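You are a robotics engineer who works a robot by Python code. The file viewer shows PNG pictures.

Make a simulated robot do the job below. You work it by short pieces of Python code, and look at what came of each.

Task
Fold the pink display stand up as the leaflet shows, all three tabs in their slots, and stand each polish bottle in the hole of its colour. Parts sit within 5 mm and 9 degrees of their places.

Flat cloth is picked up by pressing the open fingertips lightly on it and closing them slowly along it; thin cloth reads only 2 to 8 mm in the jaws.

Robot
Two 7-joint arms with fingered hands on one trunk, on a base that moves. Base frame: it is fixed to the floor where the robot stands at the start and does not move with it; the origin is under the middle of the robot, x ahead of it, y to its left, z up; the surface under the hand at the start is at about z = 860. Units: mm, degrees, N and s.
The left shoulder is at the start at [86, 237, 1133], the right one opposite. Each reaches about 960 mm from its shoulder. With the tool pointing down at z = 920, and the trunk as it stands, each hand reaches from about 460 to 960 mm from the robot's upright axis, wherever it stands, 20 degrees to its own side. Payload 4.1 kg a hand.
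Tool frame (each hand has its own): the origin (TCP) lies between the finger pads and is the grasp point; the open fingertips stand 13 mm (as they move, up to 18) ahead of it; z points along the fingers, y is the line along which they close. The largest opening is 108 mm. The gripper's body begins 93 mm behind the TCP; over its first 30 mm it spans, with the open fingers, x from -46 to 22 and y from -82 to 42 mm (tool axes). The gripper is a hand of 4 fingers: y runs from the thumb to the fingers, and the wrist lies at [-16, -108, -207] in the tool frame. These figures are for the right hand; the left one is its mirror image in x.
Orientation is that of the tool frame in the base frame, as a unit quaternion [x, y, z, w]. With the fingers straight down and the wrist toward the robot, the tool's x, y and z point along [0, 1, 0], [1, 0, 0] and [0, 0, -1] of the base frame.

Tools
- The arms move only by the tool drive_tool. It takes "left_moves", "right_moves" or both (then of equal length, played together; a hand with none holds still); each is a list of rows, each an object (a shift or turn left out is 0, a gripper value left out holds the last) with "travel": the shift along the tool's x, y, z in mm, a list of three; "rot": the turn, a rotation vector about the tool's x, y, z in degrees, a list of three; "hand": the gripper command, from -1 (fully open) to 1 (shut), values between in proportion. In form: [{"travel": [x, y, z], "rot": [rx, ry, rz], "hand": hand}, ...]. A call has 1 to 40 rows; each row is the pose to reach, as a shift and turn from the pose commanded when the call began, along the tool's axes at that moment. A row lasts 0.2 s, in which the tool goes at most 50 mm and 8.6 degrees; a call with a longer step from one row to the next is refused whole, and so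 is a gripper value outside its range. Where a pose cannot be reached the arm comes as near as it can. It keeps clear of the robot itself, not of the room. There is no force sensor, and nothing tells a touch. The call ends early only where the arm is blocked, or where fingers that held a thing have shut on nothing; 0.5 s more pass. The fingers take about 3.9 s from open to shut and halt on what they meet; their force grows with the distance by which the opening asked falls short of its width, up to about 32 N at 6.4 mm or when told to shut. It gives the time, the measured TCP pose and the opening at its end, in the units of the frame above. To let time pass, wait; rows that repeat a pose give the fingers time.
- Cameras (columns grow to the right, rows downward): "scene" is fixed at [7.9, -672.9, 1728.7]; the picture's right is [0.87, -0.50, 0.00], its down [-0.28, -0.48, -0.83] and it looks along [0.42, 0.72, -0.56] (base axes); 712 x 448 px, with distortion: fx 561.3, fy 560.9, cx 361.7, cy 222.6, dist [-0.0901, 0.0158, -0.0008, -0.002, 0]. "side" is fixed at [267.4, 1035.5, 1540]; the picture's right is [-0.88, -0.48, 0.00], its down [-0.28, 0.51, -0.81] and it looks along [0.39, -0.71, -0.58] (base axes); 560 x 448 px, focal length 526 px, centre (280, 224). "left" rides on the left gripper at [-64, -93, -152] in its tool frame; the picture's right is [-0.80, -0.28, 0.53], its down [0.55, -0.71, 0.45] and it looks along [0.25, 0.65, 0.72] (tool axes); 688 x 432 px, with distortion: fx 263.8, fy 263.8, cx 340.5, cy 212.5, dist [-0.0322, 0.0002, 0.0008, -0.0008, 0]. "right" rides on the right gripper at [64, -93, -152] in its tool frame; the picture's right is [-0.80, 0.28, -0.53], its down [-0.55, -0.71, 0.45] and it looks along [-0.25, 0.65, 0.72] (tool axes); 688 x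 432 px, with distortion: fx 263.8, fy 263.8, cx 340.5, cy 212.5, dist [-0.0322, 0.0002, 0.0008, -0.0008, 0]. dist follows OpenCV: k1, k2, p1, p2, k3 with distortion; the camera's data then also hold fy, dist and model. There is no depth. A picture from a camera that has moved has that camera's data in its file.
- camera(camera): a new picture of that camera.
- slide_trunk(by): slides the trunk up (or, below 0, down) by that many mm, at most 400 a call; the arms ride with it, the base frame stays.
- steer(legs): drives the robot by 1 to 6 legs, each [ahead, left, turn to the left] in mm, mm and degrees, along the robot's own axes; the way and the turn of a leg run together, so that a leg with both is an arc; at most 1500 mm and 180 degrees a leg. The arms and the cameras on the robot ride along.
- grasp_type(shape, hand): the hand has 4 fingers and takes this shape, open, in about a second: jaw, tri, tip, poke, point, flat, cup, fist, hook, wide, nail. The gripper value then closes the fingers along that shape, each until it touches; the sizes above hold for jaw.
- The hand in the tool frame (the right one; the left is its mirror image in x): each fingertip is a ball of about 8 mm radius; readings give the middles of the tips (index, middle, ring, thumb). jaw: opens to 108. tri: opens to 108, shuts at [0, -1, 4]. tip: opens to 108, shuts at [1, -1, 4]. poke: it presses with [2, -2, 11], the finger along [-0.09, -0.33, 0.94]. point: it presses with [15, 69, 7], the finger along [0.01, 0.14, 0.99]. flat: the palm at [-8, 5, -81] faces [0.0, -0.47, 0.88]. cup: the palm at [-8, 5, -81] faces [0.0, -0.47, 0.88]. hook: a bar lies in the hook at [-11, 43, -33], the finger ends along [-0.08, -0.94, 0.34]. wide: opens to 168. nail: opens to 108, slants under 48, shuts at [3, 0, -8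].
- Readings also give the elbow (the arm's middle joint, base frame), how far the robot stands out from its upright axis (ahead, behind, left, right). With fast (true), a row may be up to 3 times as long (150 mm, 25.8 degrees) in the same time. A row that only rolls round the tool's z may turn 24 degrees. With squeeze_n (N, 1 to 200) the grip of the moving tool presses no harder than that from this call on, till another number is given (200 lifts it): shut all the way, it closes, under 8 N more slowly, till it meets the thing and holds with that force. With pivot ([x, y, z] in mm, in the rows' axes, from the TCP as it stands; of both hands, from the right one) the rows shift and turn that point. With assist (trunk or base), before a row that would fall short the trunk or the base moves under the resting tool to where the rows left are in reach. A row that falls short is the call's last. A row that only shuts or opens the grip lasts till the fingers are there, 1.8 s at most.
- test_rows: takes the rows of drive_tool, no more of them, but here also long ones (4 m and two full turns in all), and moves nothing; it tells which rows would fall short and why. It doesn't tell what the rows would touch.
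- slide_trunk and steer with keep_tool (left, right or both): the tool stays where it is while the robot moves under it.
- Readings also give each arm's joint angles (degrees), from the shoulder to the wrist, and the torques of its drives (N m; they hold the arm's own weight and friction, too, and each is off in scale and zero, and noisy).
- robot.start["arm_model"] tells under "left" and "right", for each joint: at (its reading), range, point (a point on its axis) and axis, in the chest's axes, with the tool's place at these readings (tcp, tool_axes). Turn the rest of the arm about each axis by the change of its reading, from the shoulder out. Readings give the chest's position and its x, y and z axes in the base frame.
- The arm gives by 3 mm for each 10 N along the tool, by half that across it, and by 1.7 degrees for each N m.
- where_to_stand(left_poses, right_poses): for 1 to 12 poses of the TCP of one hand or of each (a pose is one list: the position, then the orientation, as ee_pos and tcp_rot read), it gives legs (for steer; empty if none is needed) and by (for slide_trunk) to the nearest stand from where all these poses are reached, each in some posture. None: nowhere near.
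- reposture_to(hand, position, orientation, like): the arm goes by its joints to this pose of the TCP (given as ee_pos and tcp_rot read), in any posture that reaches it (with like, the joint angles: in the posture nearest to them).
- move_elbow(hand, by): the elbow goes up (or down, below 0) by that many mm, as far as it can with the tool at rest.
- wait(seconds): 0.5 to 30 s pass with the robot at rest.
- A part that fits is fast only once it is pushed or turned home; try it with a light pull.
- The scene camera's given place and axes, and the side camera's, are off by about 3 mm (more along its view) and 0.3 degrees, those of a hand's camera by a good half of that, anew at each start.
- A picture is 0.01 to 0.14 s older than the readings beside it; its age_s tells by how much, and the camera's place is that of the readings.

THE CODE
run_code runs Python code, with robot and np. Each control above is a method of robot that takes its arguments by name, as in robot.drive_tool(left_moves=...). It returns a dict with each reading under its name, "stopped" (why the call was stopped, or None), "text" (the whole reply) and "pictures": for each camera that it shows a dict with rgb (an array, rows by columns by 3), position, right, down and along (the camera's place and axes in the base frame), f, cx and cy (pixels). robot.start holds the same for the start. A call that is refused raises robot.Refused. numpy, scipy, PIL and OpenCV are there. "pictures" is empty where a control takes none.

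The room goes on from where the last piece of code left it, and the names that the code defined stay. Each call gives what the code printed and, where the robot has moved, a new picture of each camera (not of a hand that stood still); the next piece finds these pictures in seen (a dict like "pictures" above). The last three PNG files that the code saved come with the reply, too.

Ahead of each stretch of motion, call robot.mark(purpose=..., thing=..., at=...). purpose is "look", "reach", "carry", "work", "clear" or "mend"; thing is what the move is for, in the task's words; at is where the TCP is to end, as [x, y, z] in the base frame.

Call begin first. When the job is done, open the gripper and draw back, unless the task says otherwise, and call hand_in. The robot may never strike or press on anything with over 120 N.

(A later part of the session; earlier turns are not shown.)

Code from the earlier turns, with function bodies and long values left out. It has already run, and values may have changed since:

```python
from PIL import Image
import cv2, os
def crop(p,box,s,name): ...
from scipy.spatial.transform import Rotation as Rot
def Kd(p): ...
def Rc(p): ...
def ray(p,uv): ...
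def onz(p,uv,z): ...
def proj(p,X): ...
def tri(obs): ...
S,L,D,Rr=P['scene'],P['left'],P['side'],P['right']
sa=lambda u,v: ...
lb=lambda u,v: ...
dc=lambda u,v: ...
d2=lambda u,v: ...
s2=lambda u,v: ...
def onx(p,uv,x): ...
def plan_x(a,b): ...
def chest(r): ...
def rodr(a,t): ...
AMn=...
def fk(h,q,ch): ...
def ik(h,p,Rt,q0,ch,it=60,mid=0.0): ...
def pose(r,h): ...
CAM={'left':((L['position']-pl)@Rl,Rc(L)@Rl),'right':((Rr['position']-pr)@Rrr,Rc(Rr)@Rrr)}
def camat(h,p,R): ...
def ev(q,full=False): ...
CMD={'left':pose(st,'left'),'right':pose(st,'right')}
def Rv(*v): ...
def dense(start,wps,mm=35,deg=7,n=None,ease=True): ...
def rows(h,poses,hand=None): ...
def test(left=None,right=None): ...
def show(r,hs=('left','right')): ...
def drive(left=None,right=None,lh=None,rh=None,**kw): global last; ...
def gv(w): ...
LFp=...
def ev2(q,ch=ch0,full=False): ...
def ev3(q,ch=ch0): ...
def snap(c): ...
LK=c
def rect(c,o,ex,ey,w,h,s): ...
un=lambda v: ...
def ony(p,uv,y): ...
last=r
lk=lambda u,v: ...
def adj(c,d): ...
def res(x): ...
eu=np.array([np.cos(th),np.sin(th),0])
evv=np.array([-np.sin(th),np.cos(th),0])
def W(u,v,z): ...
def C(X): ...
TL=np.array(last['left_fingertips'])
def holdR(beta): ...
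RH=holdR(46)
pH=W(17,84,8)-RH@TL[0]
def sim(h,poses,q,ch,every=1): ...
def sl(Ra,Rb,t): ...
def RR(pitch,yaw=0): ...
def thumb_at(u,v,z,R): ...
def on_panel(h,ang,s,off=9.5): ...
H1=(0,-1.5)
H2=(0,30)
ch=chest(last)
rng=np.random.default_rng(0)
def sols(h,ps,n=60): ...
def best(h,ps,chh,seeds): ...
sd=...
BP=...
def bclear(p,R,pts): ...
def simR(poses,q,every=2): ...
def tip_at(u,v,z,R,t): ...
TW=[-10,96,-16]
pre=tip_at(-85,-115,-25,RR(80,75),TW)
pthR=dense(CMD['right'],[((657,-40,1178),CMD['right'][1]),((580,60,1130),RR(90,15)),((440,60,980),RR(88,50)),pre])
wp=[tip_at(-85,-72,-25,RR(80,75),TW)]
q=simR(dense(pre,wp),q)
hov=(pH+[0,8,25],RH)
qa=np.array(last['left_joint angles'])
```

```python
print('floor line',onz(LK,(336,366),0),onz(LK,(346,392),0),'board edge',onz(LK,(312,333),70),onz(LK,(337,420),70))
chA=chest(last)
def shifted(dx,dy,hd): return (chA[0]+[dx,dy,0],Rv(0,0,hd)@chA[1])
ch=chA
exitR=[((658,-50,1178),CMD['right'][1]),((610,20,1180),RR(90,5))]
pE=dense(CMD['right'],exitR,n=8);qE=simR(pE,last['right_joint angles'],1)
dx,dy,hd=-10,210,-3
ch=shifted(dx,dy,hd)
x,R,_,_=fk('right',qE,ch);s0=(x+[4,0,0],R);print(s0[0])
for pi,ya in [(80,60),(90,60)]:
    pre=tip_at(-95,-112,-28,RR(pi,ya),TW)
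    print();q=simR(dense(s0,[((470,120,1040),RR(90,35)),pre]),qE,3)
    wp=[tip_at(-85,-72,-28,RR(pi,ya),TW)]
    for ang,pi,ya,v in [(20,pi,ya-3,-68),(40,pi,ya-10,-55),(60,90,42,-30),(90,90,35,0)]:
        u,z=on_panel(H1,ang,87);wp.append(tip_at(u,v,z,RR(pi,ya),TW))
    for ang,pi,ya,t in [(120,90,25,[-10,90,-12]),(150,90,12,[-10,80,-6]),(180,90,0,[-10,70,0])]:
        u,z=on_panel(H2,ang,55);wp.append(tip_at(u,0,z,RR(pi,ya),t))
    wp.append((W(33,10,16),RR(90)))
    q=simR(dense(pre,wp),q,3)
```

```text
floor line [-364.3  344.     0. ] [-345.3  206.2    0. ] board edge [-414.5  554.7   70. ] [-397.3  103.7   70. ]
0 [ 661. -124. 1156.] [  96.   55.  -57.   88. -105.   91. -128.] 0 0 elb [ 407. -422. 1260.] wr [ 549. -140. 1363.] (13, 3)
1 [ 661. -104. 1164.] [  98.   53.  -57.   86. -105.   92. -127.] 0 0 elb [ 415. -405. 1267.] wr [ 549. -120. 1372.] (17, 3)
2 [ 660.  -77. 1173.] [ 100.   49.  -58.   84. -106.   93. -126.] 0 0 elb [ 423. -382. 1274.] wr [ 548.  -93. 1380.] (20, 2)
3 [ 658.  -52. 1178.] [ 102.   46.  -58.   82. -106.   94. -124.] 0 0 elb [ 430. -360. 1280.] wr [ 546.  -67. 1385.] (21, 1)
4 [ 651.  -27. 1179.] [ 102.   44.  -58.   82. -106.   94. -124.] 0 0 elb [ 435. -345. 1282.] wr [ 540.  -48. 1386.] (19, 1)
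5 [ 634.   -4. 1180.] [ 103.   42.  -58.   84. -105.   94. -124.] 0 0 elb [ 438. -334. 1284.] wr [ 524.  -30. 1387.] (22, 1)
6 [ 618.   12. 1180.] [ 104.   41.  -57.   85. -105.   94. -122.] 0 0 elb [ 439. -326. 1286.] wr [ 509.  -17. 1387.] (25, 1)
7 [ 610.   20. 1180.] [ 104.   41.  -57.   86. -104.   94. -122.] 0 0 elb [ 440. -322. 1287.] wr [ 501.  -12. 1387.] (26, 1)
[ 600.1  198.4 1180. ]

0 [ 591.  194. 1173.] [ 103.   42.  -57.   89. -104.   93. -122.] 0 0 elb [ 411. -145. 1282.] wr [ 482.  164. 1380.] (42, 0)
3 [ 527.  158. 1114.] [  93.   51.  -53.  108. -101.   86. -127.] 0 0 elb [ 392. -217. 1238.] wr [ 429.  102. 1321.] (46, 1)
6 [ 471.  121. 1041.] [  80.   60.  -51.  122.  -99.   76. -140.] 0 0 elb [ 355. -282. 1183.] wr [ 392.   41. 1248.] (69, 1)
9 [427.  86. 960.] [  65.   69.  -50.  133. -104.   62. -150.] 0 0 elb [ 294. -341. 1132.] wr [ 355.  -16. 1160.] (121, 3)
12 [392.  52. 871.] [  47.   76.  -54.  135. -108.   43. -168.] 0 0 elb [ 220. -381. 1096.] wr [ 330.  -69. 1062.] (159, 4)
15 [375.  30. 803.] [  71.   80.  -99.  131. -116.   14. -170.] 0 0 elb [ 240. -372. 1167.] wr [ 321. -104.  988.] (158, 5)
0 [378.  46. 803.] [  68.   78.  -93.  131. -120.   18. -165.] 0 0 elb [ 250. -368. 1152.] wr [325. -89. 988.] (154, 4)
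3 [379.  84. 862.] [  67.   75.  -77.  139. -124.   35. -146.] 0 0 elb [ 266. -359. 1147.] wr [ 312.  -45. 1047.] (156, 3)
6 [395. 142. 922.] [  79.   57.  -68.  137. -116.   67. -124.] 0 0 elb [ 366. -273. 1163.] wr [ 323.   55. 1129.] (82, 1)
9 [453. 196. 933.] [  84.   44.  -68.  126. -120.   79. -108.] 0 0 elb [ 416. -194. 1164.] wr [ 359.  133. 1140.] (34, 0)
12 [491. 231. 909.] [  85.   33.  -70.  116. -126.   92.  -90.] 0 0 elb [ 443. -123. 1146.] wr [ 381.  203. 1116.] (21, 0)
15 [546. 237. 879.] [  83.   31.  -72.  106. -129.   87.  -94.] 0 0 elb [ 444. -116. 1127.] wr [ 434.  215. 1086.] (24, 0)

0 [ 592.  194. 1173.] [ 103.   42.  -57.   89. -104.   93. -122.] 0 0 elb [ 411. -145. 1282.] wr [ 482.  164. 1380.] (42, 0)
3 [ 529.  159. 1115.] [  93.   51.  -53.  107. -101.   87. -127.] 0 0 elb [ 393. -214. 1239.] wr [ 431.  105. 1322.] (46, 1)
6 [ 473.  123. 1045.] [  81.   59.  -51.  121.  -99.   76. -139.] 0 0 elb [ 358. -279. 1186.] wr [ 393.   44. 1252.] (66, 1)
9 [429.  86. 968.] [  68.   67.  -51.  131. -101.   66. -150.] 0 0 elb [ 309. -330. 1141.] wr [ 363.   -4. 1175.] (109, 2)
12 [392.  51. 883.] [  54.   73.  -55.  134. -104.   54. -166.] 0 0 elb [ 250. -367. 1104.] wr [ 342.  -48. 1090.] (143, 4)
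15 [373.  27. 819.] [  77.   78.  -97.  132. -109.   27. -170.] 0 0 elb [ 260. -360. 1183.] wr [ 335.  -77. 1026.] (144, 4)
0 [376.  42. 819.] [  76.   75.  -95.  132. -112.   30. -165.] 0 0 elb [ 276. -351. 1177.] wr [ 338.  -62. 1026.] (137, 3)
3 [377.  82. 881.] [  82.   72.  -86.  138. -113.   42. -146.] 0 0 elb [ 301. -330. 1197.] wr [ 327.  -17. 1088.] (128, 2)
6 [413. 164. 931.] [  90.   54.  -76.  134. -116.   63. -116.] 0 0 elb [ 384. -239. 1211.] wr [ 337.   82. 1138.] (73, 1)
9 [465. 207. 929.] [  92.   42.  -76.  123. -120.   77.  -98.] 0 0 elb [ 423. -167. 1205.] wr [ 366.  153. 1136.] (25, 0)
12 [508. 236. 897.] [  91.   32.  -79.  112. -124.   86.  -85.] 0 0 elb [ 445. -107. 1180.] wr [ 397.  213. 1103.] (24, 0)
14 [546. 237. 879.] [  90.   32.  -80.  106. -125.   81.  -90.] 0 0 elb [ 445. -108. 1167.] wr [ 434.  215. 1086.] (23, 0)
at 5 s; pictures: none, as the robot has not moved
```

```python
dx,dy,hd=-8,220,-6
chB=shifted(dx,dy,hd)
def runq(h,poses,q,chh):
    rg=AMn[h]['rg'];m=99;mx=0;tot=0
    for i,(p,R) in enumerate(poses):
        q2,e1,a,pts=ik(h,p-[4,0,0],R,q,chh,it=12);mx=max(mx,np.abs(q2-q).max());tot+=np.linalg.norm(q2-q);q=q2
        m=min(m,np.minimum(q-rg[:,0],rg[:,1]-q).min()-e1)
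    return q,m,mx,tot
RL1=sl(CMD['left'][1],Rv(0,0,-hd)@RH,.33)
pL1=dense(CMD['left'],[((540,340,1150),RL1)],n=10)
qL1,m,mx,tot=runq('left',pL1,qa,chA);print(qL1,m,mx)
x,R,_,_=fk('left',qL1,chB);sL=(x+[4,0,0],R);print(sL[0],sL[0]+TL@R.T)
out=[]
for k in range(250):
    rv=rng.normal(0,18,3);dp=rng.normal(0,35,3)
    via=((sL[0]+hov[0])/2+dp,Rv(*rv)@sl(sL[1],RH,.5))
    ps=dense(sL,[via,hov]);q,m,mx,tot=runq('left',ps,qL1,chB)
    if m>6:out.append((round(tot),len(ps),round(m),round(mx),rv.round(),dp.round(),q.round()))
out.sort(key=lambda o:o[0]+4*o[3]+10*o[1])
for o in out[:10]:print(o)
```

```text
[ 118.9   80.6  -93.7  100.8  -91.   102.5 -100.9] 1.9928115901886623 12.044427186310429
[ 564.5  502.8 1149.9] [[ 654.6  555.7 1160.1]
 [ 644.3  581.3 1154.9]
 [ 625.8  591.1 1164.8]
 [ 614.5  522.4 1166.2]]
(181, 19, 7, 10, array([ -5., -12.,  23.]), array([ 11., -22., -48.]), array([ 116.,   80., -136.,  127., -121.,   14., -161.]))
(184, 20, 9, 9, array([ -9., -31.,  -9.]), array([ 76., -43.,   0.]), array([ 116.,   80., -136.,  127., -121.,   14., -161.]))
(180, 20, 8, 10, array([ -3., -31.,   8.]), array([ 65., -56.,  36.]), array([ 116.,   81., -135.,  127., -120.,   14., -162.]))
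at 5 s; pictures: none, as the robot has not moved
```

```python
RL1=sl(CMD['left'][1],Rv(0,0,-hd)@RH,.42)
pL1=dense(CMD['left'],[((490,270,1170),RL1)],n=11)
qL1,m,mx,tot=runq('left',pL1,qa,chA);print(qL1,m,mx)
pE=dense(CMD['right'],[((659,-60,1178),CMD['right'][1]),((620,-5,1185),RR(90,6))],n=11);ch=chA;qE=simR(pE,last['right_joint angles'],2)
for dz in (0,-100,-160):
    chB=shifted(dx,dy,hd);chB=(chB[0]+[0,0,dz],chB[1]);ch=chB
    x,R,_,_=fk('left',qL1,chB);sL=(x+[4,0,0],R);print('dz',dz,sL[0],sL[0]+TL[1]@R.T)
    ps=dense(sL,[hov])+[(pH,RH)];q,m,mx,tot=runq('left',ps,qL1,chB);print(q,m,mx,fk('left',q,chB)[2][3])
    x,R,_,_=fk('right',qE,ch);s0=(x+[4,0,0],R);print(s0[0])
    pi,ya=85,55
    pre=tip_at(-95,-112,-28,RR(pi,ya),TW)
    q=simR(dense(s0,[((430,90,960),RR(90,42)),pre]),qE,4)
    wp=[tip_at(-85,-72,-28,RR(pi,ya),TW)]
    for ang,pi,ya,v in [(20,pi,ya-3,-68),(40,pi,ya-10,-55),(60,90,42,-30),(90,90,35,0)]:
        u,z=on_panel(H1,ang,87);wp.append(tip_at(u,v,z,RR(pi,ya),TW))
    for ang,pi,ya,t in [(120,90,25,[-10,90,-12]),(150,90,12,[-10,80,-6]),(180,90,0,[-10,70,0])]:
        u,z=on_panel(H2,ang,55);wp.append(tip_at(u,0,z,RR(pi,ya),t))
    wp.append((W(33,10,16),RR(90)))
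    q=simR(dense(pre,wp),q,4)
test(left=pL1,right=pE)
```

```text
[ 123.3   79.1  -89.3  111.5  -86.5  102.  -100.9] 1.99172654630173 13.21781190793433
0 [ 661. -129. 1154.] [  96.   56.  -57.   88. -105.   91. -128.] 0 0 elb [ 406. -426. 1258.] wr [ 549. -145. 1361.] (12, 3)
2 [ 661. -101. 1166.] [  98.   52.  -57.   86. -105.   92. -127.] 0 0 elb [ 416. -403. 1267.] wr [ 549. -117. 1373.] (17, 3)
4 [ 660.  -72. 1175.] [ 101.   49.  -58.   84. -106.   94. -125.] 0 0 elb [ 425. -377. 1276.] wr [ 547.  -88. 1382.] (20, 2)
6 [ 654.  -44. 1181.] [ 102.   46.  -58.   83. -105.   93. -126.] 0 0 elb [ 431. -358. 1280.] wr [ 543.  -65. 1388.] (21, 1)
8 [ 634.  -18. 1184.] [ 103.   44.  -57.   84. -104.   93. -126.] 0 0 elb [ 434. -348. 1283.] wr [ 525.  -47. 1391.] (25, 1)
10 [ 620.   -5. 1185.] [ 103.   43.  -56.   86. -103.   93. -126.] 0 0 elb [ 435. -343. 1284.] wr [ 512.  -39. 1392.] (27, 1)
dz 0 [ 507.4  438.5 1169.9] [ 604.2  494.5 1178.3]
[ 102.    81.7 -121.2  127.  -124.    19.8 -160.9] 1.9540052458462762 21.566172876207915 [ 328.   731.6 1270.3]
[ 608.   151.2 1185. ]
0 [ 599.  150. 1177.] [ 102.   44.  -56.   89. -103.   92. -126.] 0 0 elb [ 387. -174. 1279.] wr [ 489.  124. 1384.] (54, 1)
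4 [ 515.  128. 1086.] [  89.   54.  -53.  112. -101.   83. -130.] 0 0 elb [ 362. -247. 1219.] wr [ 418.   72. 1293.] (58, 1)
8 [443.  97. 983.] [  73.   62.  -53.  127. -102.   69. -144.] 0 0 elb [ 312. -311. 1151.] wr [ 368.   14. 1190.] (104, 2)
12 [389.  58. 873.] [  54.   71.  -57.  135. -110.   51. -161.] 0 0 elb [ 230. -364. 1094.] wr [ 327.  -47. 1073.] (160, 4)
15 [367.  33. 811.] [  56.   77.  -75.  133. -114.   32. -170.] 0 0 elb [ 204. -378. 1116.] wr [ 311.  -83. 1008.] (175, 5)
0 [370.  49. 811.] [  56.   74.  -74.  133. -116.   35. -166.] 0 0 elb [ 220. -370. 1105.] wr [ 314.  -67. 1008.] (170, 4)
4 [378. 112. 899.] [  67.   62.  -61.  140. -119.   62. -136.] 0 0 elb [ 303. -319. 1114.] wr [ 304.   14. 1099.] (135, 1)
8 [450. 194. 934.] [  79.   42.  -62.  126. -121.   82. -115.] 0 0 elb [ 399. -201. 1129.] wr [ 358.  129. 1141.] (52, 0)
12 [508. 236. 897.] [  80.   28.  -66.  112. -131.   95.  -95.] 0 0 elb [ 430. -119. 1106.] wr [ 397.  213. 1103.] (35, 0)
14 [546. 237. 879.] [  79.   28.  -67.  105. -132.   90. -100.] 0 0 elb [ 429. -119. 1097.] wr [ 434.  215. 1086.] (36, 0)
dz -100 [ 507.4  438.5 1069.9] [ 604.2  494.5 1078.3]
[ 133.1   80.4 -145.   128.8 -104.7   14.8 -170. ] -15.179768815642387 54.05138894651411 [ 287.1  706.6 1263.1]
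[ 608.   151.2 1085. ]
0 [ 596.  148. 1081.] [ 102.   45.  -56.   89. -103.   93. -126.] 0 0 elb [ 385. -176. 1180.] wr [ 486.  122. 1287.] (45, 1)
4 [ 488.  117. 1019.] [  90.   57.  -49.  114.  -95.   84. -136.] 0 0 elb [ 347. -262. 1129.] wr [ 396.   51. 1226.] (74, 1)
8 [412.  78. 932.] [  71.   67.  -44.  129.  -91.   70. -154.] 0 0 elb [ 284. -334. 1062.] wr [ 346.  -16. 1137.] (131, 3)
12 [369.  37. 822.] [  84.   85.  -89.  137.  -96.   31. -170.] 0 0 elb [ 199. -370. 1126.] wr [ 312.  -77. 1020.] (176, 5)
13 [367.  33. 811.] [  97.   84. -107.  137.  -98.   23. -170.] 0 0 elb [ 204. -359. 1158.] wr [ 311.  -83. 1008.] (175, 5)
0 [370.  49. 811.] [  97.   80. -105.  137. -102.   24. -162.] 0 0 elb [ 225. -348. 1160.] wr [ 314.  -67. 1008.] (169, 4)
4 [378. 112. 899.] [ 109.   71.  -92.  139. -101.   42. -131.] 0 0 elb [ 270. -295. 1216.] wr [ 304.   14. 1099.] (155, 1)
8 [450. 194. 934.] [ 118.   51.  -91.  122.  -98.   55. -109.] 0 0 elb [ 339. -180. 1261.] wr [ 358.  129. 1141.] (109, 0)
12 [508. 236. 897.] [ 119.   35.  -95.  109. -102.   66.  -84.] 0 0 elb [ 381.  -83. 1252.] wr [ 397.  213. 1103.] (92, 0)
14 [546. 237. 879.] [ 116.   34.  -97.  103. -104.   64.  -89.] 0 0 elb [ 393.  -80. 1233.] wr [ 434.  215. 1086.] (81, 0)
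dz -160 [ 507.4  438.5 1009.9] [ 604.2  494.5 1018.3]
[ 142.1   82.2 -145.   130.9  -99.3   20.9 -170. ] -29.018806907864967 49.11785857236492 [ 259.3  709.8 1221.2]
[ 608.   151.2 1025. ]
0 [ 595.  148. 1025.] [ 102.   45.  -55.   89. -102.   93. -127.] 0 0 elb [ 385. -176. 1122.] wr [ 485.  121. 1232.] (46, 1)
4 [475. 111. 991.] [  91.   58.  -46.  112.  -90.   85. -140.] 0 0 elb [ 340. -265. 1081.] wr [ 387.   41. 1198.] (83, 1)
8 [399.  69. 917.] [  72.   69.  -38.  128.  -84.   73. -158.] 0 0 elb [ 274. -339. 1015.] wr [ 334.  -30. 1120.] (141, 3)
12 [367.  33. 811.] [  66.   84.  -57.  139.  -90.   47. -170.] 8 2 elb [ 188. -382. 1025.] wr [ 303.  -71. 1008.] (186, 5)
0 [370.  49. 811.] [  66.   81.  -56.  137.  -90.   48. -170.] 3 1 elb [ 204. -377. 1015.] wr [ 312.  -63. 1008.] (176, 4)
4 [378. 112. 899.] [  86.   68.  -54.  135.  -90.   65. -141.] 0 0 elb [ 290. -317. 1069.] wr [ 304.   14. 1099.] (145, 1)
8 [450. 194. 934.] [ 101.   49.  -62.  118.  -97.   78. -119.] 0 0 elb [ 371. -202. 1121.] wr [ 358.  129. 1141.] (79, 0)
12 [508. 236. 897.] [ 106.   37.  -70.  107. -106.   88.  -95.] 0 0 elb [ 406. -118. 1124.] wr [ 397.  213. 1103.] (56, 0)
14 [546. 237. 879.] [ 103.   35.  -72.  102. -108.   84. -100.] 0 0 elb [ 412. -116. 1108.] wr [ 434.  215. 1086.] (51, 0)
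every row is in reach
left fingertips at the last pose, as now bent (base frame): [[585.0, 308.0, 1184.0], [579.0, 334.0, 1179.0], [562.0, 349.0, 1189.0], [540.0, 280.0, 1189.0]]
right fingertips at the last pose, as now bent (base frame): [[677.0, 13.0, 1182.0], [681.0, -5.0, 1182.0], [684.0, -23.0, 1186.0], [559.0, -22.0, 1184.0]]
at 5 s; pictures: scene, side
```

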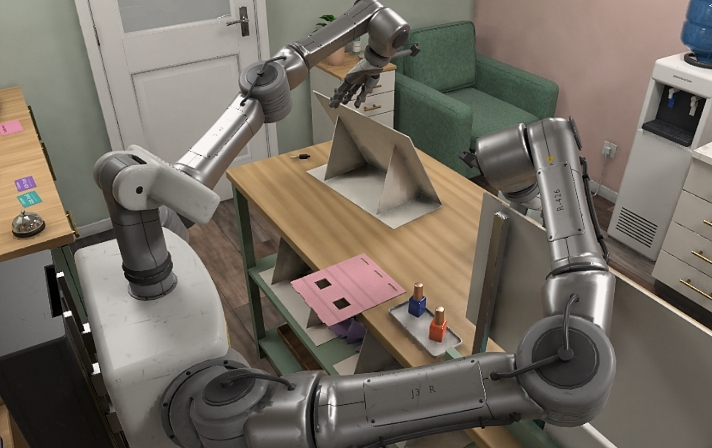

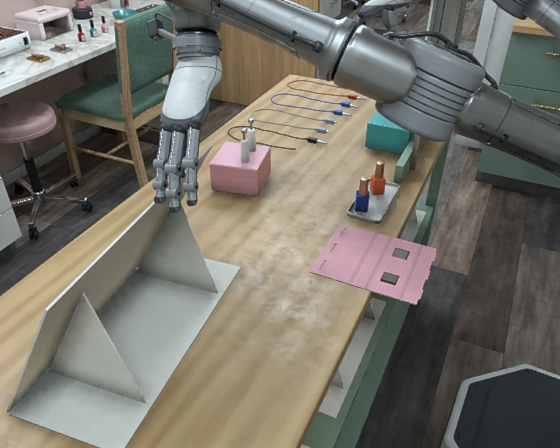

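```python
robot.mark(purpose='reach',thing='pink display stand',at=[507,438,1170])
r=drive(left=pL1,right=pE)
if not r['stopped']:
    r=robot.steer(legs=[[-10,220,-6]]);last=r
    for h in CMD:CMD[h]=pose(r,h)
    show(r);print(r['robot x, y, heading'],r['stands out'])
```

```text
t 8.8 stopped None chest [5.3, 1.6, 1125.3]
left [ 488.3  269.5 1169.2] err [-1.7 -0.5 -0.8] [ 0.1 -0.1  0. ] open 0.0 
  q [126.9, 78.8, -93.8, 111.8, -85.7, 100.0, -100.5] elbow [255.0, 499.5, 1370.3] 
  tq [13.81, -1.27, 7.48, -4.09, -0.1, -0.08, 0.15] 
  tips [[-13.6, 103.8, -27.0], [10.4, 114.5, -21.3], [35.6, 104.9, -26.1], [-14.6, 54.0, -30.8]]
right [ 617.6   -5.5 1185.6] err [-2.4 -0.5  0.6] [ 0.   0.  -0.2] open 107.7 
  q [103.1, 43.9, -56.6, 86.3, -103.2, 93.0, -125.6] elbow [432.1, -347.2, 1291.2] 
  tq [19.12, 8.06, 8.69, 0.38, 0.25, -0.64, -0.02] 
  tips [[8.5, 60.7, 4.9], [-9.4, 61.9, 4.6], [-28.0, 61.9, -0.4], [-7.6, -60.0, 1.9]]
t 10.6 stopped None chest [4.6, 216.1, 1125.5]
left [ 516.8  430.5 1171.3] err [0. 0. 0.] [0. 0. 0.] open 0.0 
  q [127.0, 78.6, -93.8, 111.7, -85.6, 100.1, -100.4] elbow [310.9, 687.4, 1373.1] 
  tq [13.32, -0.13, 7.13, -3.98, -0.17, -0.14, 0.14] 
  tips [[-13.6, 103.8, -27.0], [10.4, 114.5, -21.3], [35.6, 104.9, -26.1], [-14.6, 54.0, -30.8]]
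right [ 615.6  143.1 1183.8] err [0. 0. 0.] [0. 0. 0.] open 107.7 
  q [103.0, 44.1, -56.5, 86.4, -103.2, 93.0, -125.6] elbow [393.9, -171.5, 1287.0] 
  tq [20.46, 6.55, 7.78, 0.5, 0.15, -0.74, -0.07] 
  tips [[8.5, 60.7, 4.9], [-9.4, 61.9, 4.6], [-28.0, 61.9, -0.4], [-7.6, -60.0, 1.9]]
[3.3, 220.7, -6.2] [703.0, 289.0, 576.0, 425.0]
at 11 s; pictures: scene, right, left, side
```

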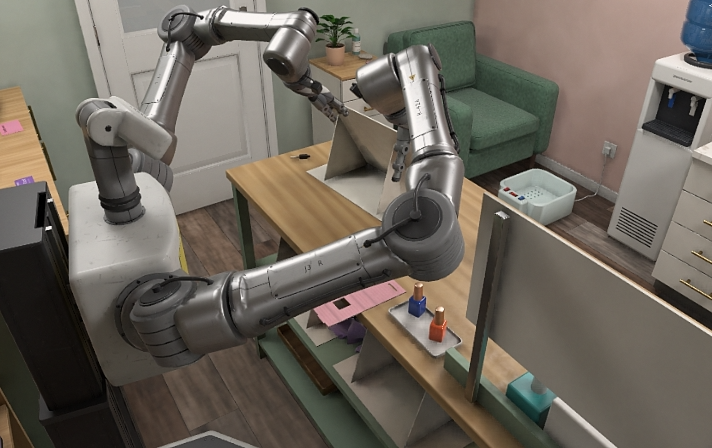

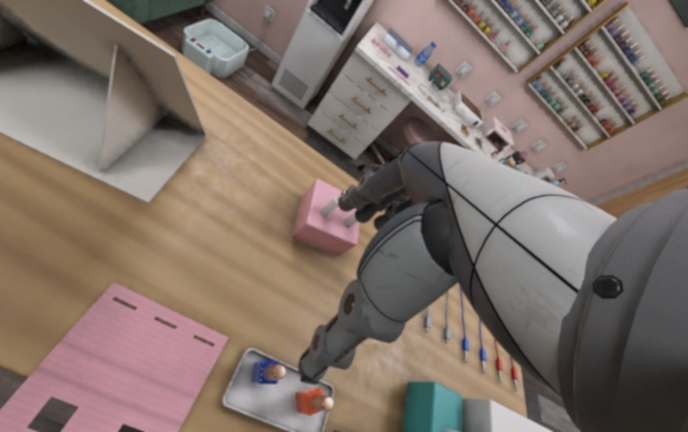

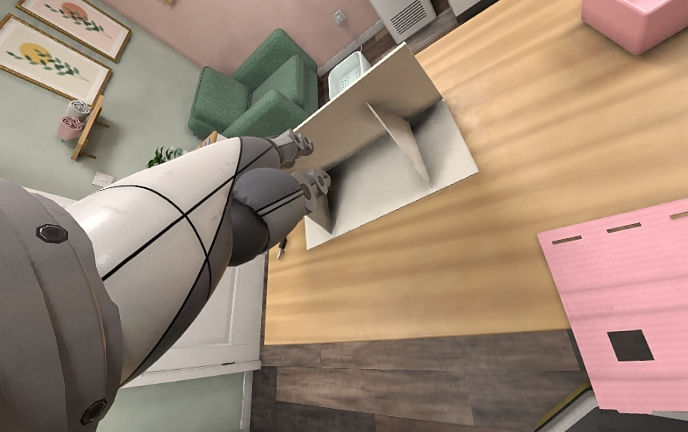

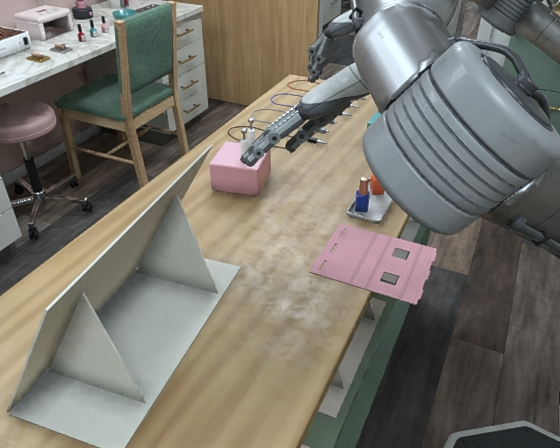

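```python
L2,R2=seen['left'],seen['right'];S2=seen['scene']
def gridrect(c,u0,u1,v0,v1,z,s,name=None):
    im=rect(c,W(u1,v1,z),-evv,-eu,v1-v0,u1-u0,s).copy()
    for u in range(int(np.ceil(u0/10))*10,u1+1,10):
        k=int((u1-u)*s);cv2.line(im,(0,k),(15,k),(0,0,255),1);cv2.putText(im,str(u),(17,k+4),0,.4,(0,0,255))
    for v in range(int(np.ceil(v0/10))*10,v1+1,10):
        k=int((v1-v)*s);cv2.line(im,(k,0),(k,15),(0,0,255),1);cv2.putText(im,str(v),(k-10,28),0,.4,(0,0,255))
    if name:Image.fromarray(im).save(name)
    return im
gridrect(L2,-140,100,-110,110,0,4,'a.png');gridrect(R2,-140,100,-110,110,0,4,'b.png')
TL=np.array(last['left_fingertips']);ch=chest(last)
for b in (42,44):
    RH=holdR(b);pH=W(18,84,8)-RH@TL[0];print(b,C(pH+TL@RH.T),C(pH+RH@[-9,35,-86]))
RH=holdR(43);pH=W(18,84,8)-RH@TL[0];hov=(pH+[0,6,22],RH)
qa=np.array(last['left_joint angles'])
ps=dense(CMD['left'],[hov]);print(runq('left',ps+[(pH,RH)],qa,ch));test(left=ps+[(pH,RH)])
for seed in ([30,57,-25,118,-112,67,154],[50,75,-55,122,-112,45,160]):
    qb=ik('left',hov[0]+[-4,0,40],RH,seed,ch)[0];print(qb,fk('left',qb,ch)[2][3])
    o=[]
    for t in np.linspace(0,1,11):
        x,R,pts,_=fk('left',qa+(qb-qa)*t,ch);hp=np.r_[x+TL@R.T,[x+R@CAM['left'][0]]]
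        o.append((hp[1].round().tolist(),round(np.linalg.norm(hp[:,None]-LFp,axis=2).min())))
    print(o)
crop(seen['side'],(230,50,390,180),6,'c.png')
```

```text
42 [[ 18.   84.    8. ]
 [ 44.9  84.    8. ]
 [ 62.5 102.4  18. ]
 [ -3.5 129.   10.3]] [-17.8 145.   64.9]
44 [[ 18.   84.    8. ]
 [ 44.9  84.    8. ]
 [ 62.5 102.   18.7]
 [ -3.5 128.9  11.9]] [-17.8 142.9  67. ]
(array([  92.1,   85.6, -111.1,  128.2, -119.4,   23.9, -162.2]), np.float64(1.9580834944221623), np.float64(8.09605255142705), np.float64(138.07756249022347))
every row is in reach
left fingertips at the last pose, as now bent (base frame): [[527.0, 313.0, 871.0], [554.0, 315.0, 870.0], [569.0, 334.0, 881.0], [502.0, 358.0, 873.0]]
[  22.4   69.9  -12.1  127.3 -103.5   69.5  167.1] [ 259.3  778.5 1019.3]
[([613.0, 484.0, 1187.0], 134), ([611.0, 484.0, 1146.0], 122), ([597.0, 480.0, 1096.0], 128), ([574.0, 467.0, 1043.0], 161), ([546.0, 443.0, 993.0], 195), ([518.0, 407.0, 952.0], 211), ([498.0, 366.0, 926.0], 225), ([491.0, 327.0, 916.0], 264), ([500.0, 302.0, 919.0], 313), ([522.0, 297.0, 927.0], 288), ([549.0, 318.0, 933.0], 260)]
[  28.    78.8  -22.9  127.5 -101.    59.2  170. ] [ 259.8  792.2 1078. ]
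[([613.0, 484.0, 1187.0], 134), ([611.0, 489.0, 1145.0], 121), ([597.0, 489.0, 1094.0], 126), ([574.0, 478.0, 1041.0], 160), ([547.0, 455.0, 991.0], 191), ([522.0, 420.0, 951.0], 208), ([504.0, 380.0, 926.0], 224), ([499.0, 341.0, 916.0], 265), ([508.0, 314.0, 919.0], 303), ([526.0, 305.0, 927.0], 283), ([549.0, 318.0, 933.0], 260)]
at 11 s; pictures: scene, side, a.png, b.png, c.png
```

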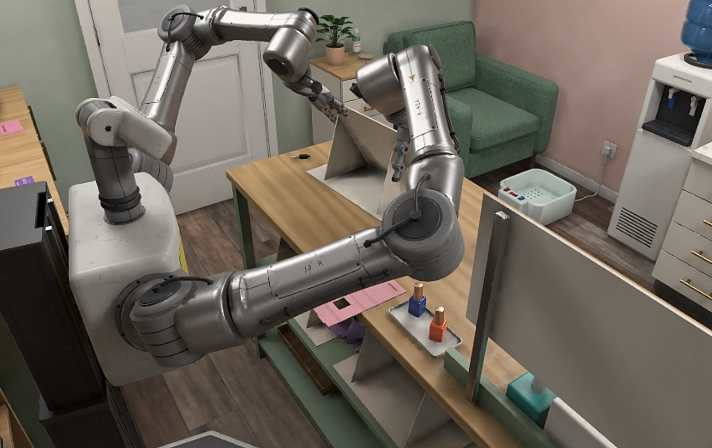

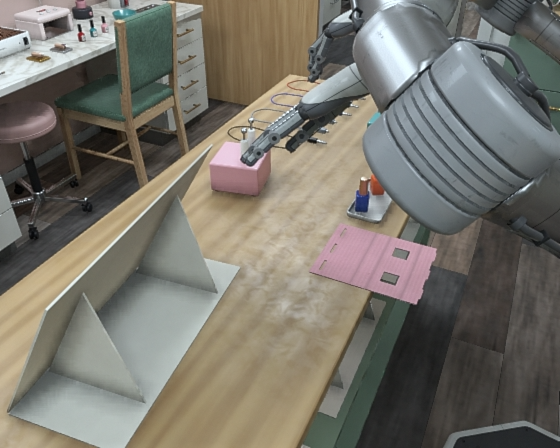

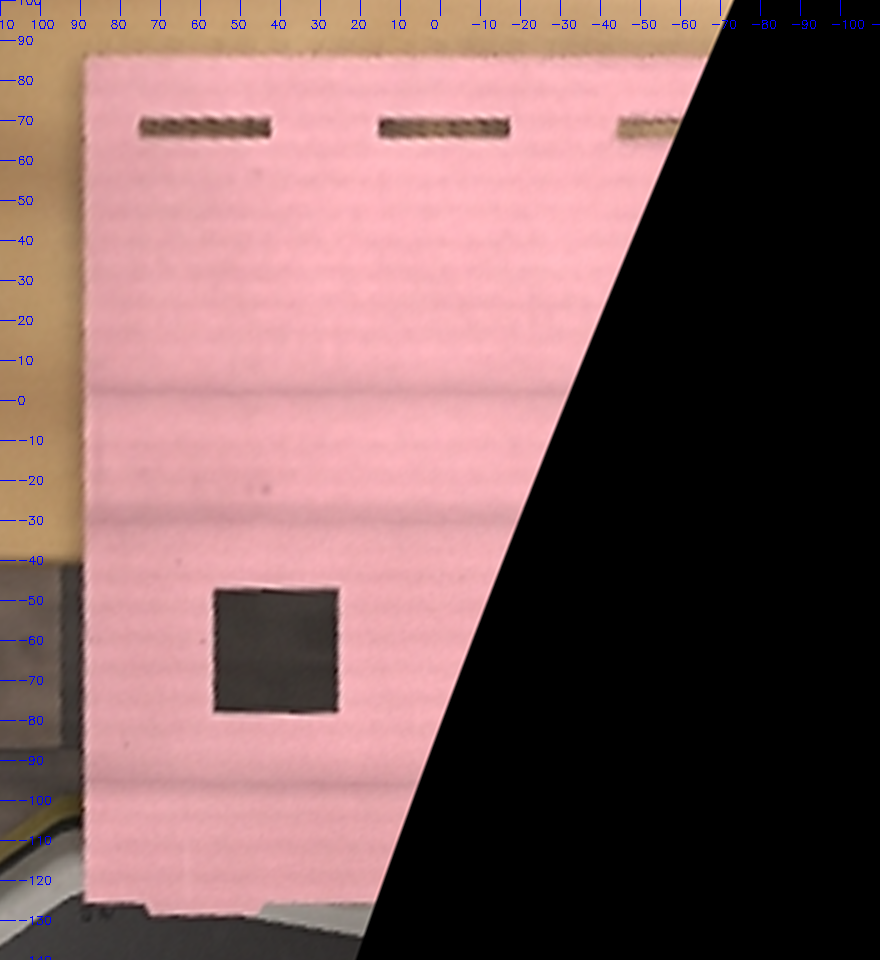

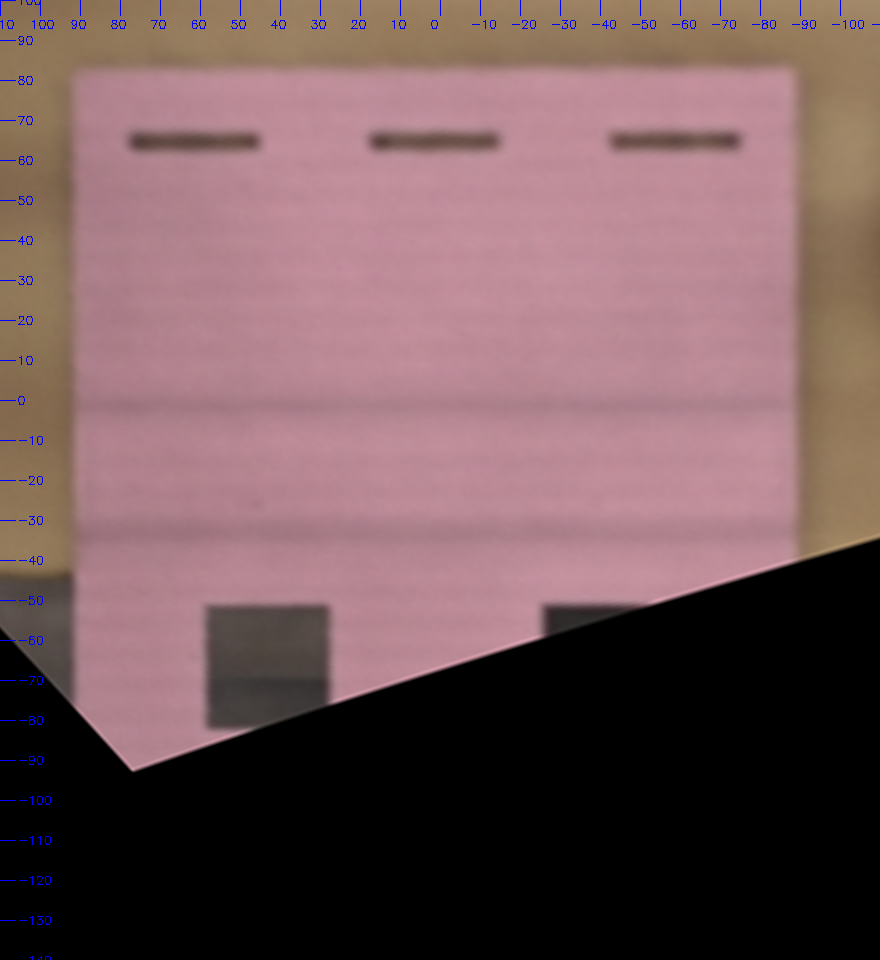

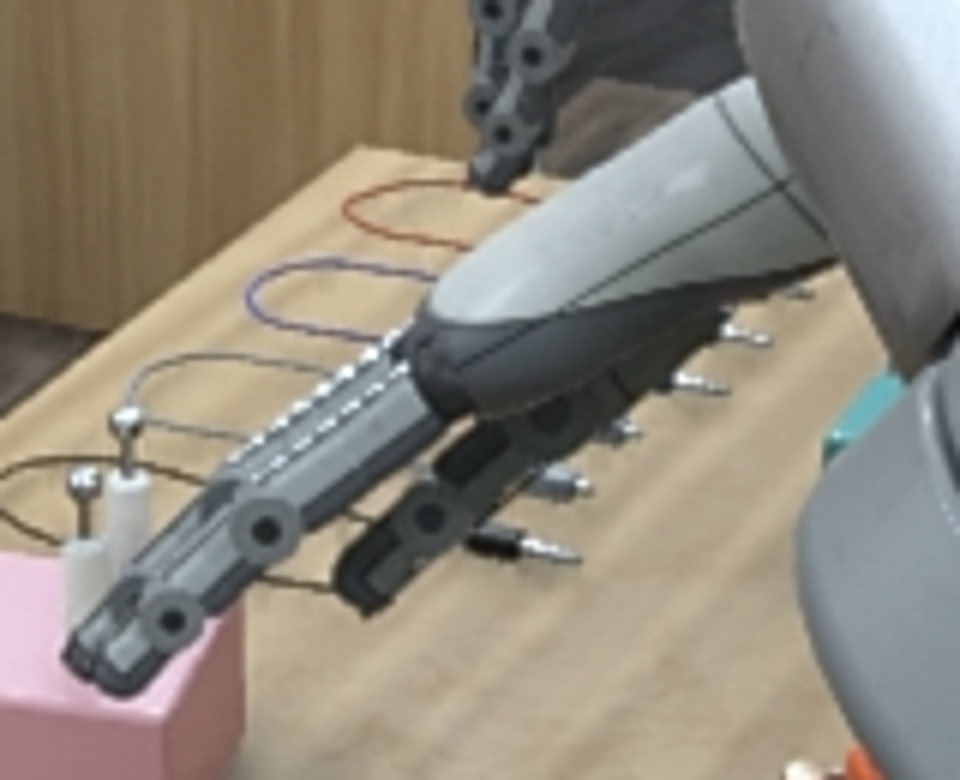

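```python
robot.mark(purpose='reach',thing='pink display stand (overhanging panels)',at=[370,35,812])
r=robot.grasp_type(shape='wide',hand='right');last=r;show(r,['right'])
c=snap('side');crop(c,(270,0,400,110),8,'a.png')
```

```text
t 11.5 stopped None chest [4.9, 220.4, 1125.8]
right [ 615.9  147.7 1185.2] err [0.3 4.6 1.4] [-0.2 -0.  -0.1] open 165.7 
  q [103.1, 43.9, -56.6, 86.3, -103.2, 93.0, -125.7] elbow [396.1, -170.6, 1287.7] 
  tq [20.19, 7.24, 7.99, 0.34, 0.14, -0.8, -0.13] 
  tips [[9.6, 91.2, -19.6], [-9.7, 88.9, -16.6], [-27.9, 88.8, -19.9], [-10.1, -90.3, -15.6]]
at 12 s; pictures: scene, right, left, side, a.png
```

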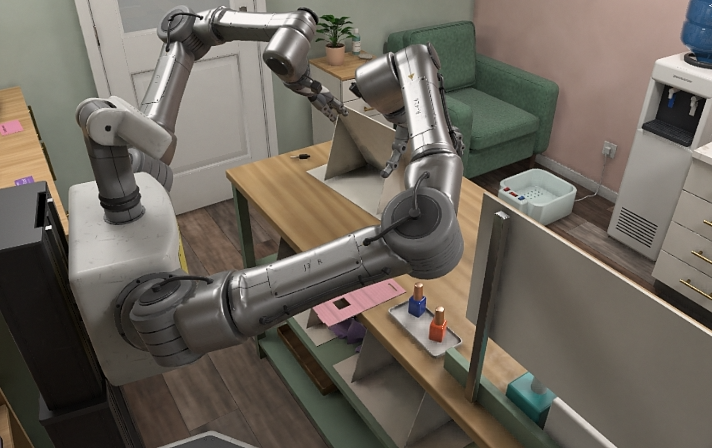

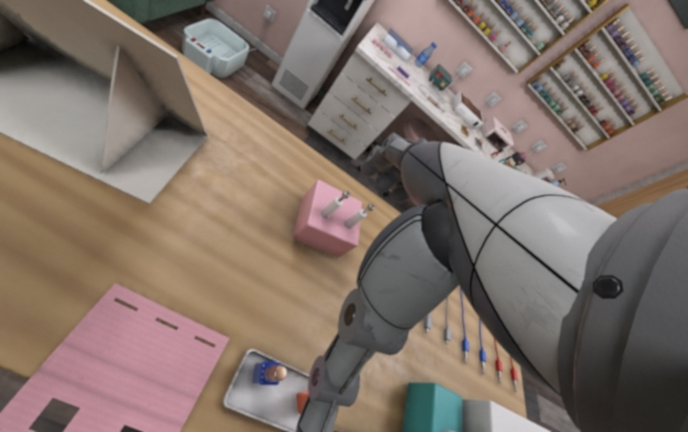

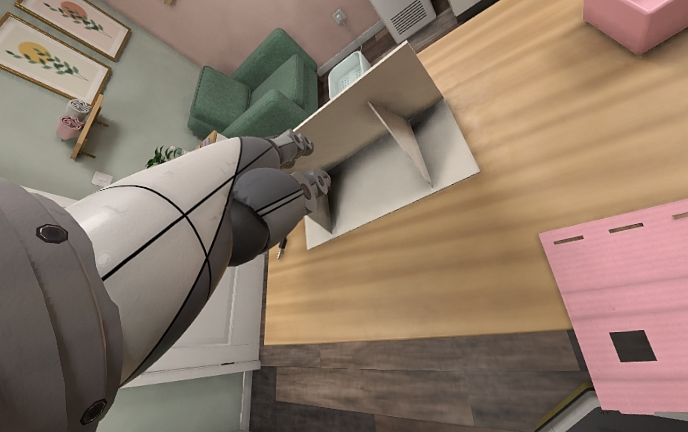

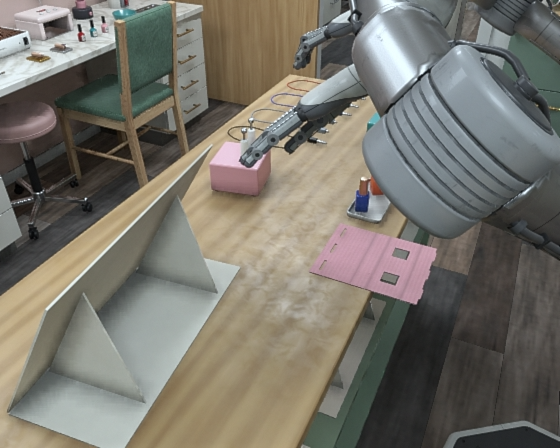

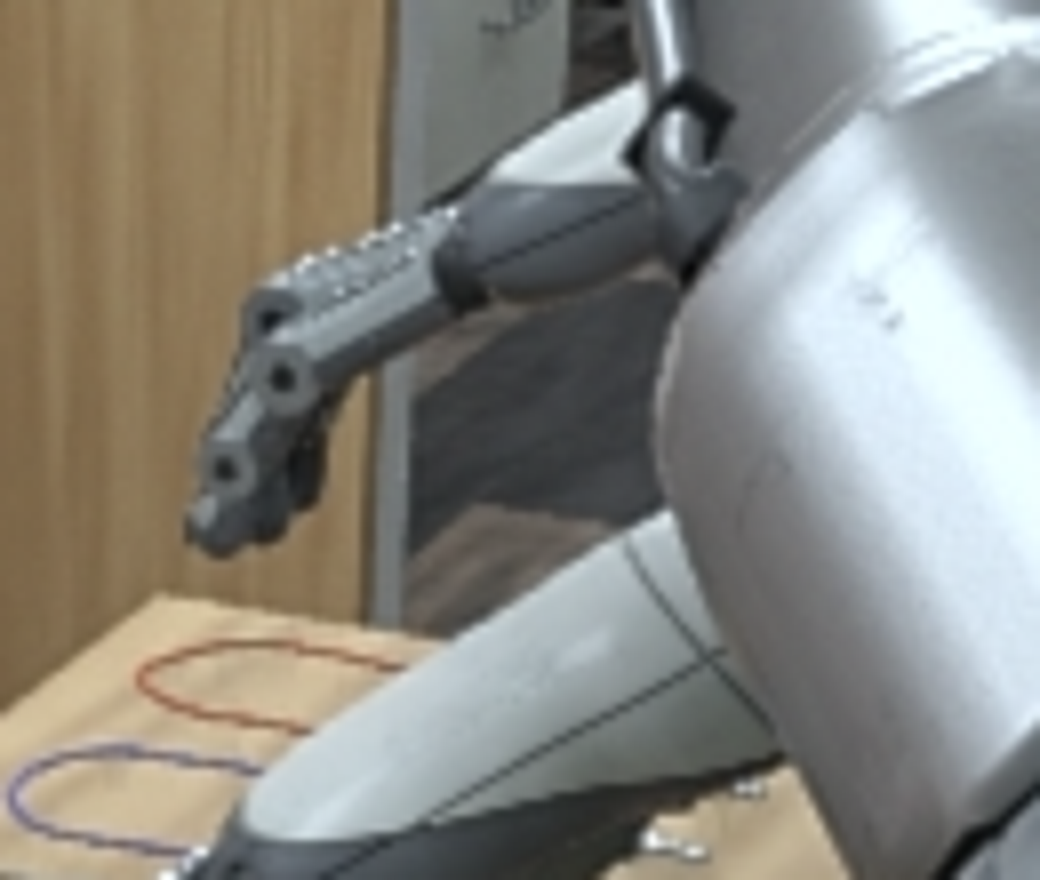

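```python
r=robot.grasp_type(shape='flat',hand='right');last=r
for h in CMD:CMD[h]=pose(r,h)
show(r);ch=chest(last)
TR=TL*[-1,1,1]
MCP=np.array([[8,34,-86],[-12,37,-84],[-31,34,-86],[8,-30,-95]])
def handpts(p,R,T=TR,sg=1):
    o=[]
    for t,m in zip(T,MCP*[sg,1,1]):
        for a in np.linspace(0,1,21):
            o.append(t+(m-t)*a+np.array([0,.62,-.78])*4*np.sin(np.pi*a))
    return C(p+np.array(o)@R.T)
def cardangle(ps,h=H1,Ln=128):
    X=handpts(*ps)
    for ang in np.arange(200,-10,-1.):
        a=np.radians(ang);d=X[:,[0,2]]-h;s=d@[-np.cos(a),np.sin(a)];n=d@[np.sin(a),np.cos(a)]
        dd=np.sqrt(np.maximum(np.abs(s-Ln/2)-Ln/2,0)**2+np.maximum(np.abs(X[:,1])-90,0)**2+np.maximum(np.abs(n)-1.5,0)**2)
        if dd.min()<8:i=dd.argmin();return ang,'imrt'[i//21],int(i%21),round(s[i]),round(X[i,1])
RH=holdR(42);pH=W(18,84,8)-RH@TL[0];hov=(pH+[0,4,16],RH)
pre=tip_at(-90,-112,-38,RR(80,55),TR[1])
pR=dense(CMD['right'],[((420,85,960),RR(88,40)),pre],n=20)
pL=dense(CMD['left'],[hov],n=20)
q=simR(pR,last['right_joint angles'],3)
print([handpts(*x)[42].round().tolist() for x in pR[10:]],[cardangle(x) for x in pR[10:]])
wp=[tip_at(-80,-68,-38,RR(80,55),TR[1])]
for ang,pi,ya,v,s,off in [(20,80,53,-66,84,24),(42,82,47,-55,87,12),(65,86,40,-28,87,9.5),(88,90,33,0,86,9.5)]:
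    u,z=on_panel(H1,ang,s,off);wp.append(tip_at(u,v,z,RR(pi,ya),TR[1]))
ps=dense(pre,wp,mm=12)
for x in ps:print(C(x[0]+x[1]@TR[1]),cardangle(x))
q=simR(ps,q,4)
test(left=pL,right=pR);test(right=pR+wp)
```

```text
t 12.4 stopped None chest [4.9, 220.1, 1125.8]
left [ 517.   433.6 1169.9] err [0. 0. 0.] [0. 0. 0.] open 0.0 
  q [126.9, 78.7, -93.8, 111.7, -85.7, 100.0, -100.5] elbow [309.6, 688.8, 1373.5] 
  tq [14.05, -1.51, 7.65, -4.02, -0.01, -0.07, 0.12] 
  tips [[-13.6, 103.8, -27.0], [10.4, 114.5, -21.3], [35.6, 104.9, -26.1], [-14.6, 54.0, -30.8]]
right [ 615.9  147.4 1185.1] err [0. 0. 0.] [0. 0. 0.] open 103.8 
  q [103.1, 43.9, -56.6, 86.3, -103.2, 93.0, -125.7] elbow [396.1, -170.6, 1287.7] 
  tq [20.01, 7.72, 8.41, 0.92, 0.14, -0.81, -0.04] 
  tips [[12.1, 102.7, -26.3], [-10.5, 114.0, -21.2], [-33.7, 102.9, -25.1], [12.1, 47.9, -23.3]]
0 [ 608.  146. 1179.] [ 102.   45.  -56.   89. -103.   92. -126.] 0 0 elb [ 393. -176. 1282.] wr [ 497.  122. 1386.] (49, 1)
3 [ 547.  134. 1128.] [  95.   51.  -54.  105. -101.   88. -125.] 0 0 elb [ 377. -224. 1250.] wr [ 441.   91. 1334.] (50, 1)
6 [ 490.  118. 1068.] [  86.   57.  -52.  120. -101.   81. -128.] 0 0 elb [ 354. -269. 1212.] wr [ 392.   55. 1273.] (70, 1)
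9 [ 444.   99. 1004.] [  76.   63.  -52.  130. -104.   72. -135.] 0 0 elb [ 321. -310. 1171.] wr [ 358.   18. 1208.] (105, 2)
12 [410.  78. 937.] [  65.   68.  -54.  136. -108.   60. -146.] 0 0 elb [ 275. -346. 1131.] wr [ 334.  -19. 1138.] (140, 3)
15 [383.  52. 865.] [  51.   75.  -58.  138. -115.   45. -158.] 0 0 elb [ 213. -377. 1100.] wr [ 311.  -62. 1058.] (174, 4)
18 [365.  24. 794.] [  51.   80.  -77.  133. -119.   24. -170.] 0 0 elb [ 188. -388. 1112.] wr [ 300. -104.  980.] (183, 7)
19 [364.  21. 785.] [  54.   80.  -82.  132. -120.   20. -170.] 0 0 elb [ 192. -386. 1119.] wr [ 299. -109.  970.] (182, 7)
[[15.0, -95.0, 148.0], [1.0, -95.0, 126.0], [-12.0, -98.0, 105.0], [-24.0, -103.0, 84.0], [-36.0, -108.0, 62.0], [-47.0, -114.0, 39.0], [-57.0, -120.0, 15.0], [-66.0, -127.0, -8.0], [-73.0, -132.0, -26.0], [-75.0, -135.0, -35.0]] [None, (np.float64(94.0), 'r', 0, 128, -95), (np.float64(83.0), 'm', 0, 105, -73), (np.float64(73.0), 'm', 0, 88, -78), (np.float64(58.0), 'm', 0, 75, -83), (np.float64(40.0), 'm', 1, 73, -92), (np.float64(17.0), 'i', 2, 102, -95), (np.float64(-2.0), 'i', 0, 106, -98), None, None]
[ -88.3 -106.4  -38. ] None
[-85.2 -94.9 -38. ] None
[-82.2 -81.5 -38. ] (np.float64(-5.0), 'i', 6, 121, -96)
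[-80.5 -72.  -38. ] (np.float64(-2.0), 'i', 8, 122, -93)
[-79.9 -67.8 -37.9] (np.float64(0.0), 'i', 9, 123, -92)
[-81.2 -67.1 -31.7] (np.float64(3.0), 'i', 10, 127, -95)
[-84.2 -66.8 -19. ] (np.float64(9.0), 'i', 10, 131, -94)
[-86.8 -66.5  -4.5] (np.float64(15.0), 'm', 8, 107, -93)
[-86.5 -65.9   7.4] (np.float64(21.0), 'm', 8, 110, -93)
[-83.8 -64.7  17.6] (np.float64(26.0), 'm', 8, 112, -91)
[-80.6 -62.3  27.9] (np.float64(34.0), 'r', 2, 82, -92)
[-77.1 -59.2  37.6] (np.float64(41.0), 'r', 3, 89, -91)
[-73.4 -55.7  46.4] (np.float64(46.0), 'r', 4, 96, -90)
[-68.8 -51.5  53.3] (np.float64(51.0), 'r', 0, 82, -76)
[-63.2 -45.9  59.7] (np.float64(57.0), 'r', 0, 83, -71)
[-57.  -39.5  65.4] (np.float64(62.0), 'r', 0, 85, -65)
[-50.4 -32.9  70.3] (np.float64(67.0), 'r', 0, 86, -58)
[-43.7 -26.5  74.2] (np.float64(72.0), 'r', 0, 87, -52)
[-36.7 -20.3  77.5] (np.float64(77.0), 'r', 0, 88, -46)
[-29.2 -13.9  80.3] (np.float64(81.0), 'r', 0, 89, -40)
[-21.4  -7.4  82.5] (np.float64(86.0), 'r', 0, 89, -34)
[-15.4  -2.4  83.7] (np.float64(90.0), 'r', 0, 90, -29)
[-12.5  -0.   84.1] (np.float64(91.0), 'r', 0, 90, -26)
0 [365.  26. 785.] [  53.   79.  -81.  132. -121.   21. -168.] 0 0 elb [ 196. -385. 1113.] wr [ 300. -103.  970.] (182, 5)
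4 [371.  65. 785.] [  51.   71.  -74.  133. -128.   31. -160.] 0 0 elb [ 224. -369. 1076.] wr [306. -64. 970.] (176, 4)
8 [361.  70. 830.] [  53.   74.  -69.  140. -127.   37. -153.] 0 0 elb [ 221. -373. 1096.] wr [ 291.  -57. 1015.] (187, 4)
12 [365.  87. 873.] [  27.   51.  -26.  142. -119.   75. -166.] 0 0 elb [ 199. -319.  925.] wr [ 288.  -29. 1062.] (200, 3)
16 [377. 118. 903.] [  37.   38.  -24.  142. -123.   95. -155.] 1 0 elb [ 275. -249.  905.] wr [ 297.   19. 1101.] (152, 1)
20 [396. 154. 923.] [  47.   29.  -29.  138. -127.  106. -144.] 0 0 elb [ 338. -190.  924.] wr [ 314.   72. 1128.] (111, 0)
22 [402. 165. 926.] [  49.   27.  -30.  136. -129.  108. -142.] 0 0 elb [ 351. -174.  929.] wr [ 321.   88. 1133.] (97, 0)
every row is in reach
left fingertips at the last pose, as now bent (base frame): [[526.0, 315.0, 887.0], [553.0, 317.0, 887.0], [568.0, 336.0, 897.0], [502.0, 360.0, 889.0]]
right fingertips at the last pose, as now bent (base frame): [[404.0, 110.0, 828.0], [431.0, 107.0, 825.0], [445.0, 85.0, 827.0], [377.0, 63.0, 815.0]]
every row is in reach
right fingertips at the last pose, as now bent (base frame): [[478.0, 236.0, 952.0], [501.0, 224.0, 947.0], [507.0, 198.0, 951.0], [434.0, 202.0, 949.0]]
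at 12 s; pictures: scene, right, side
```

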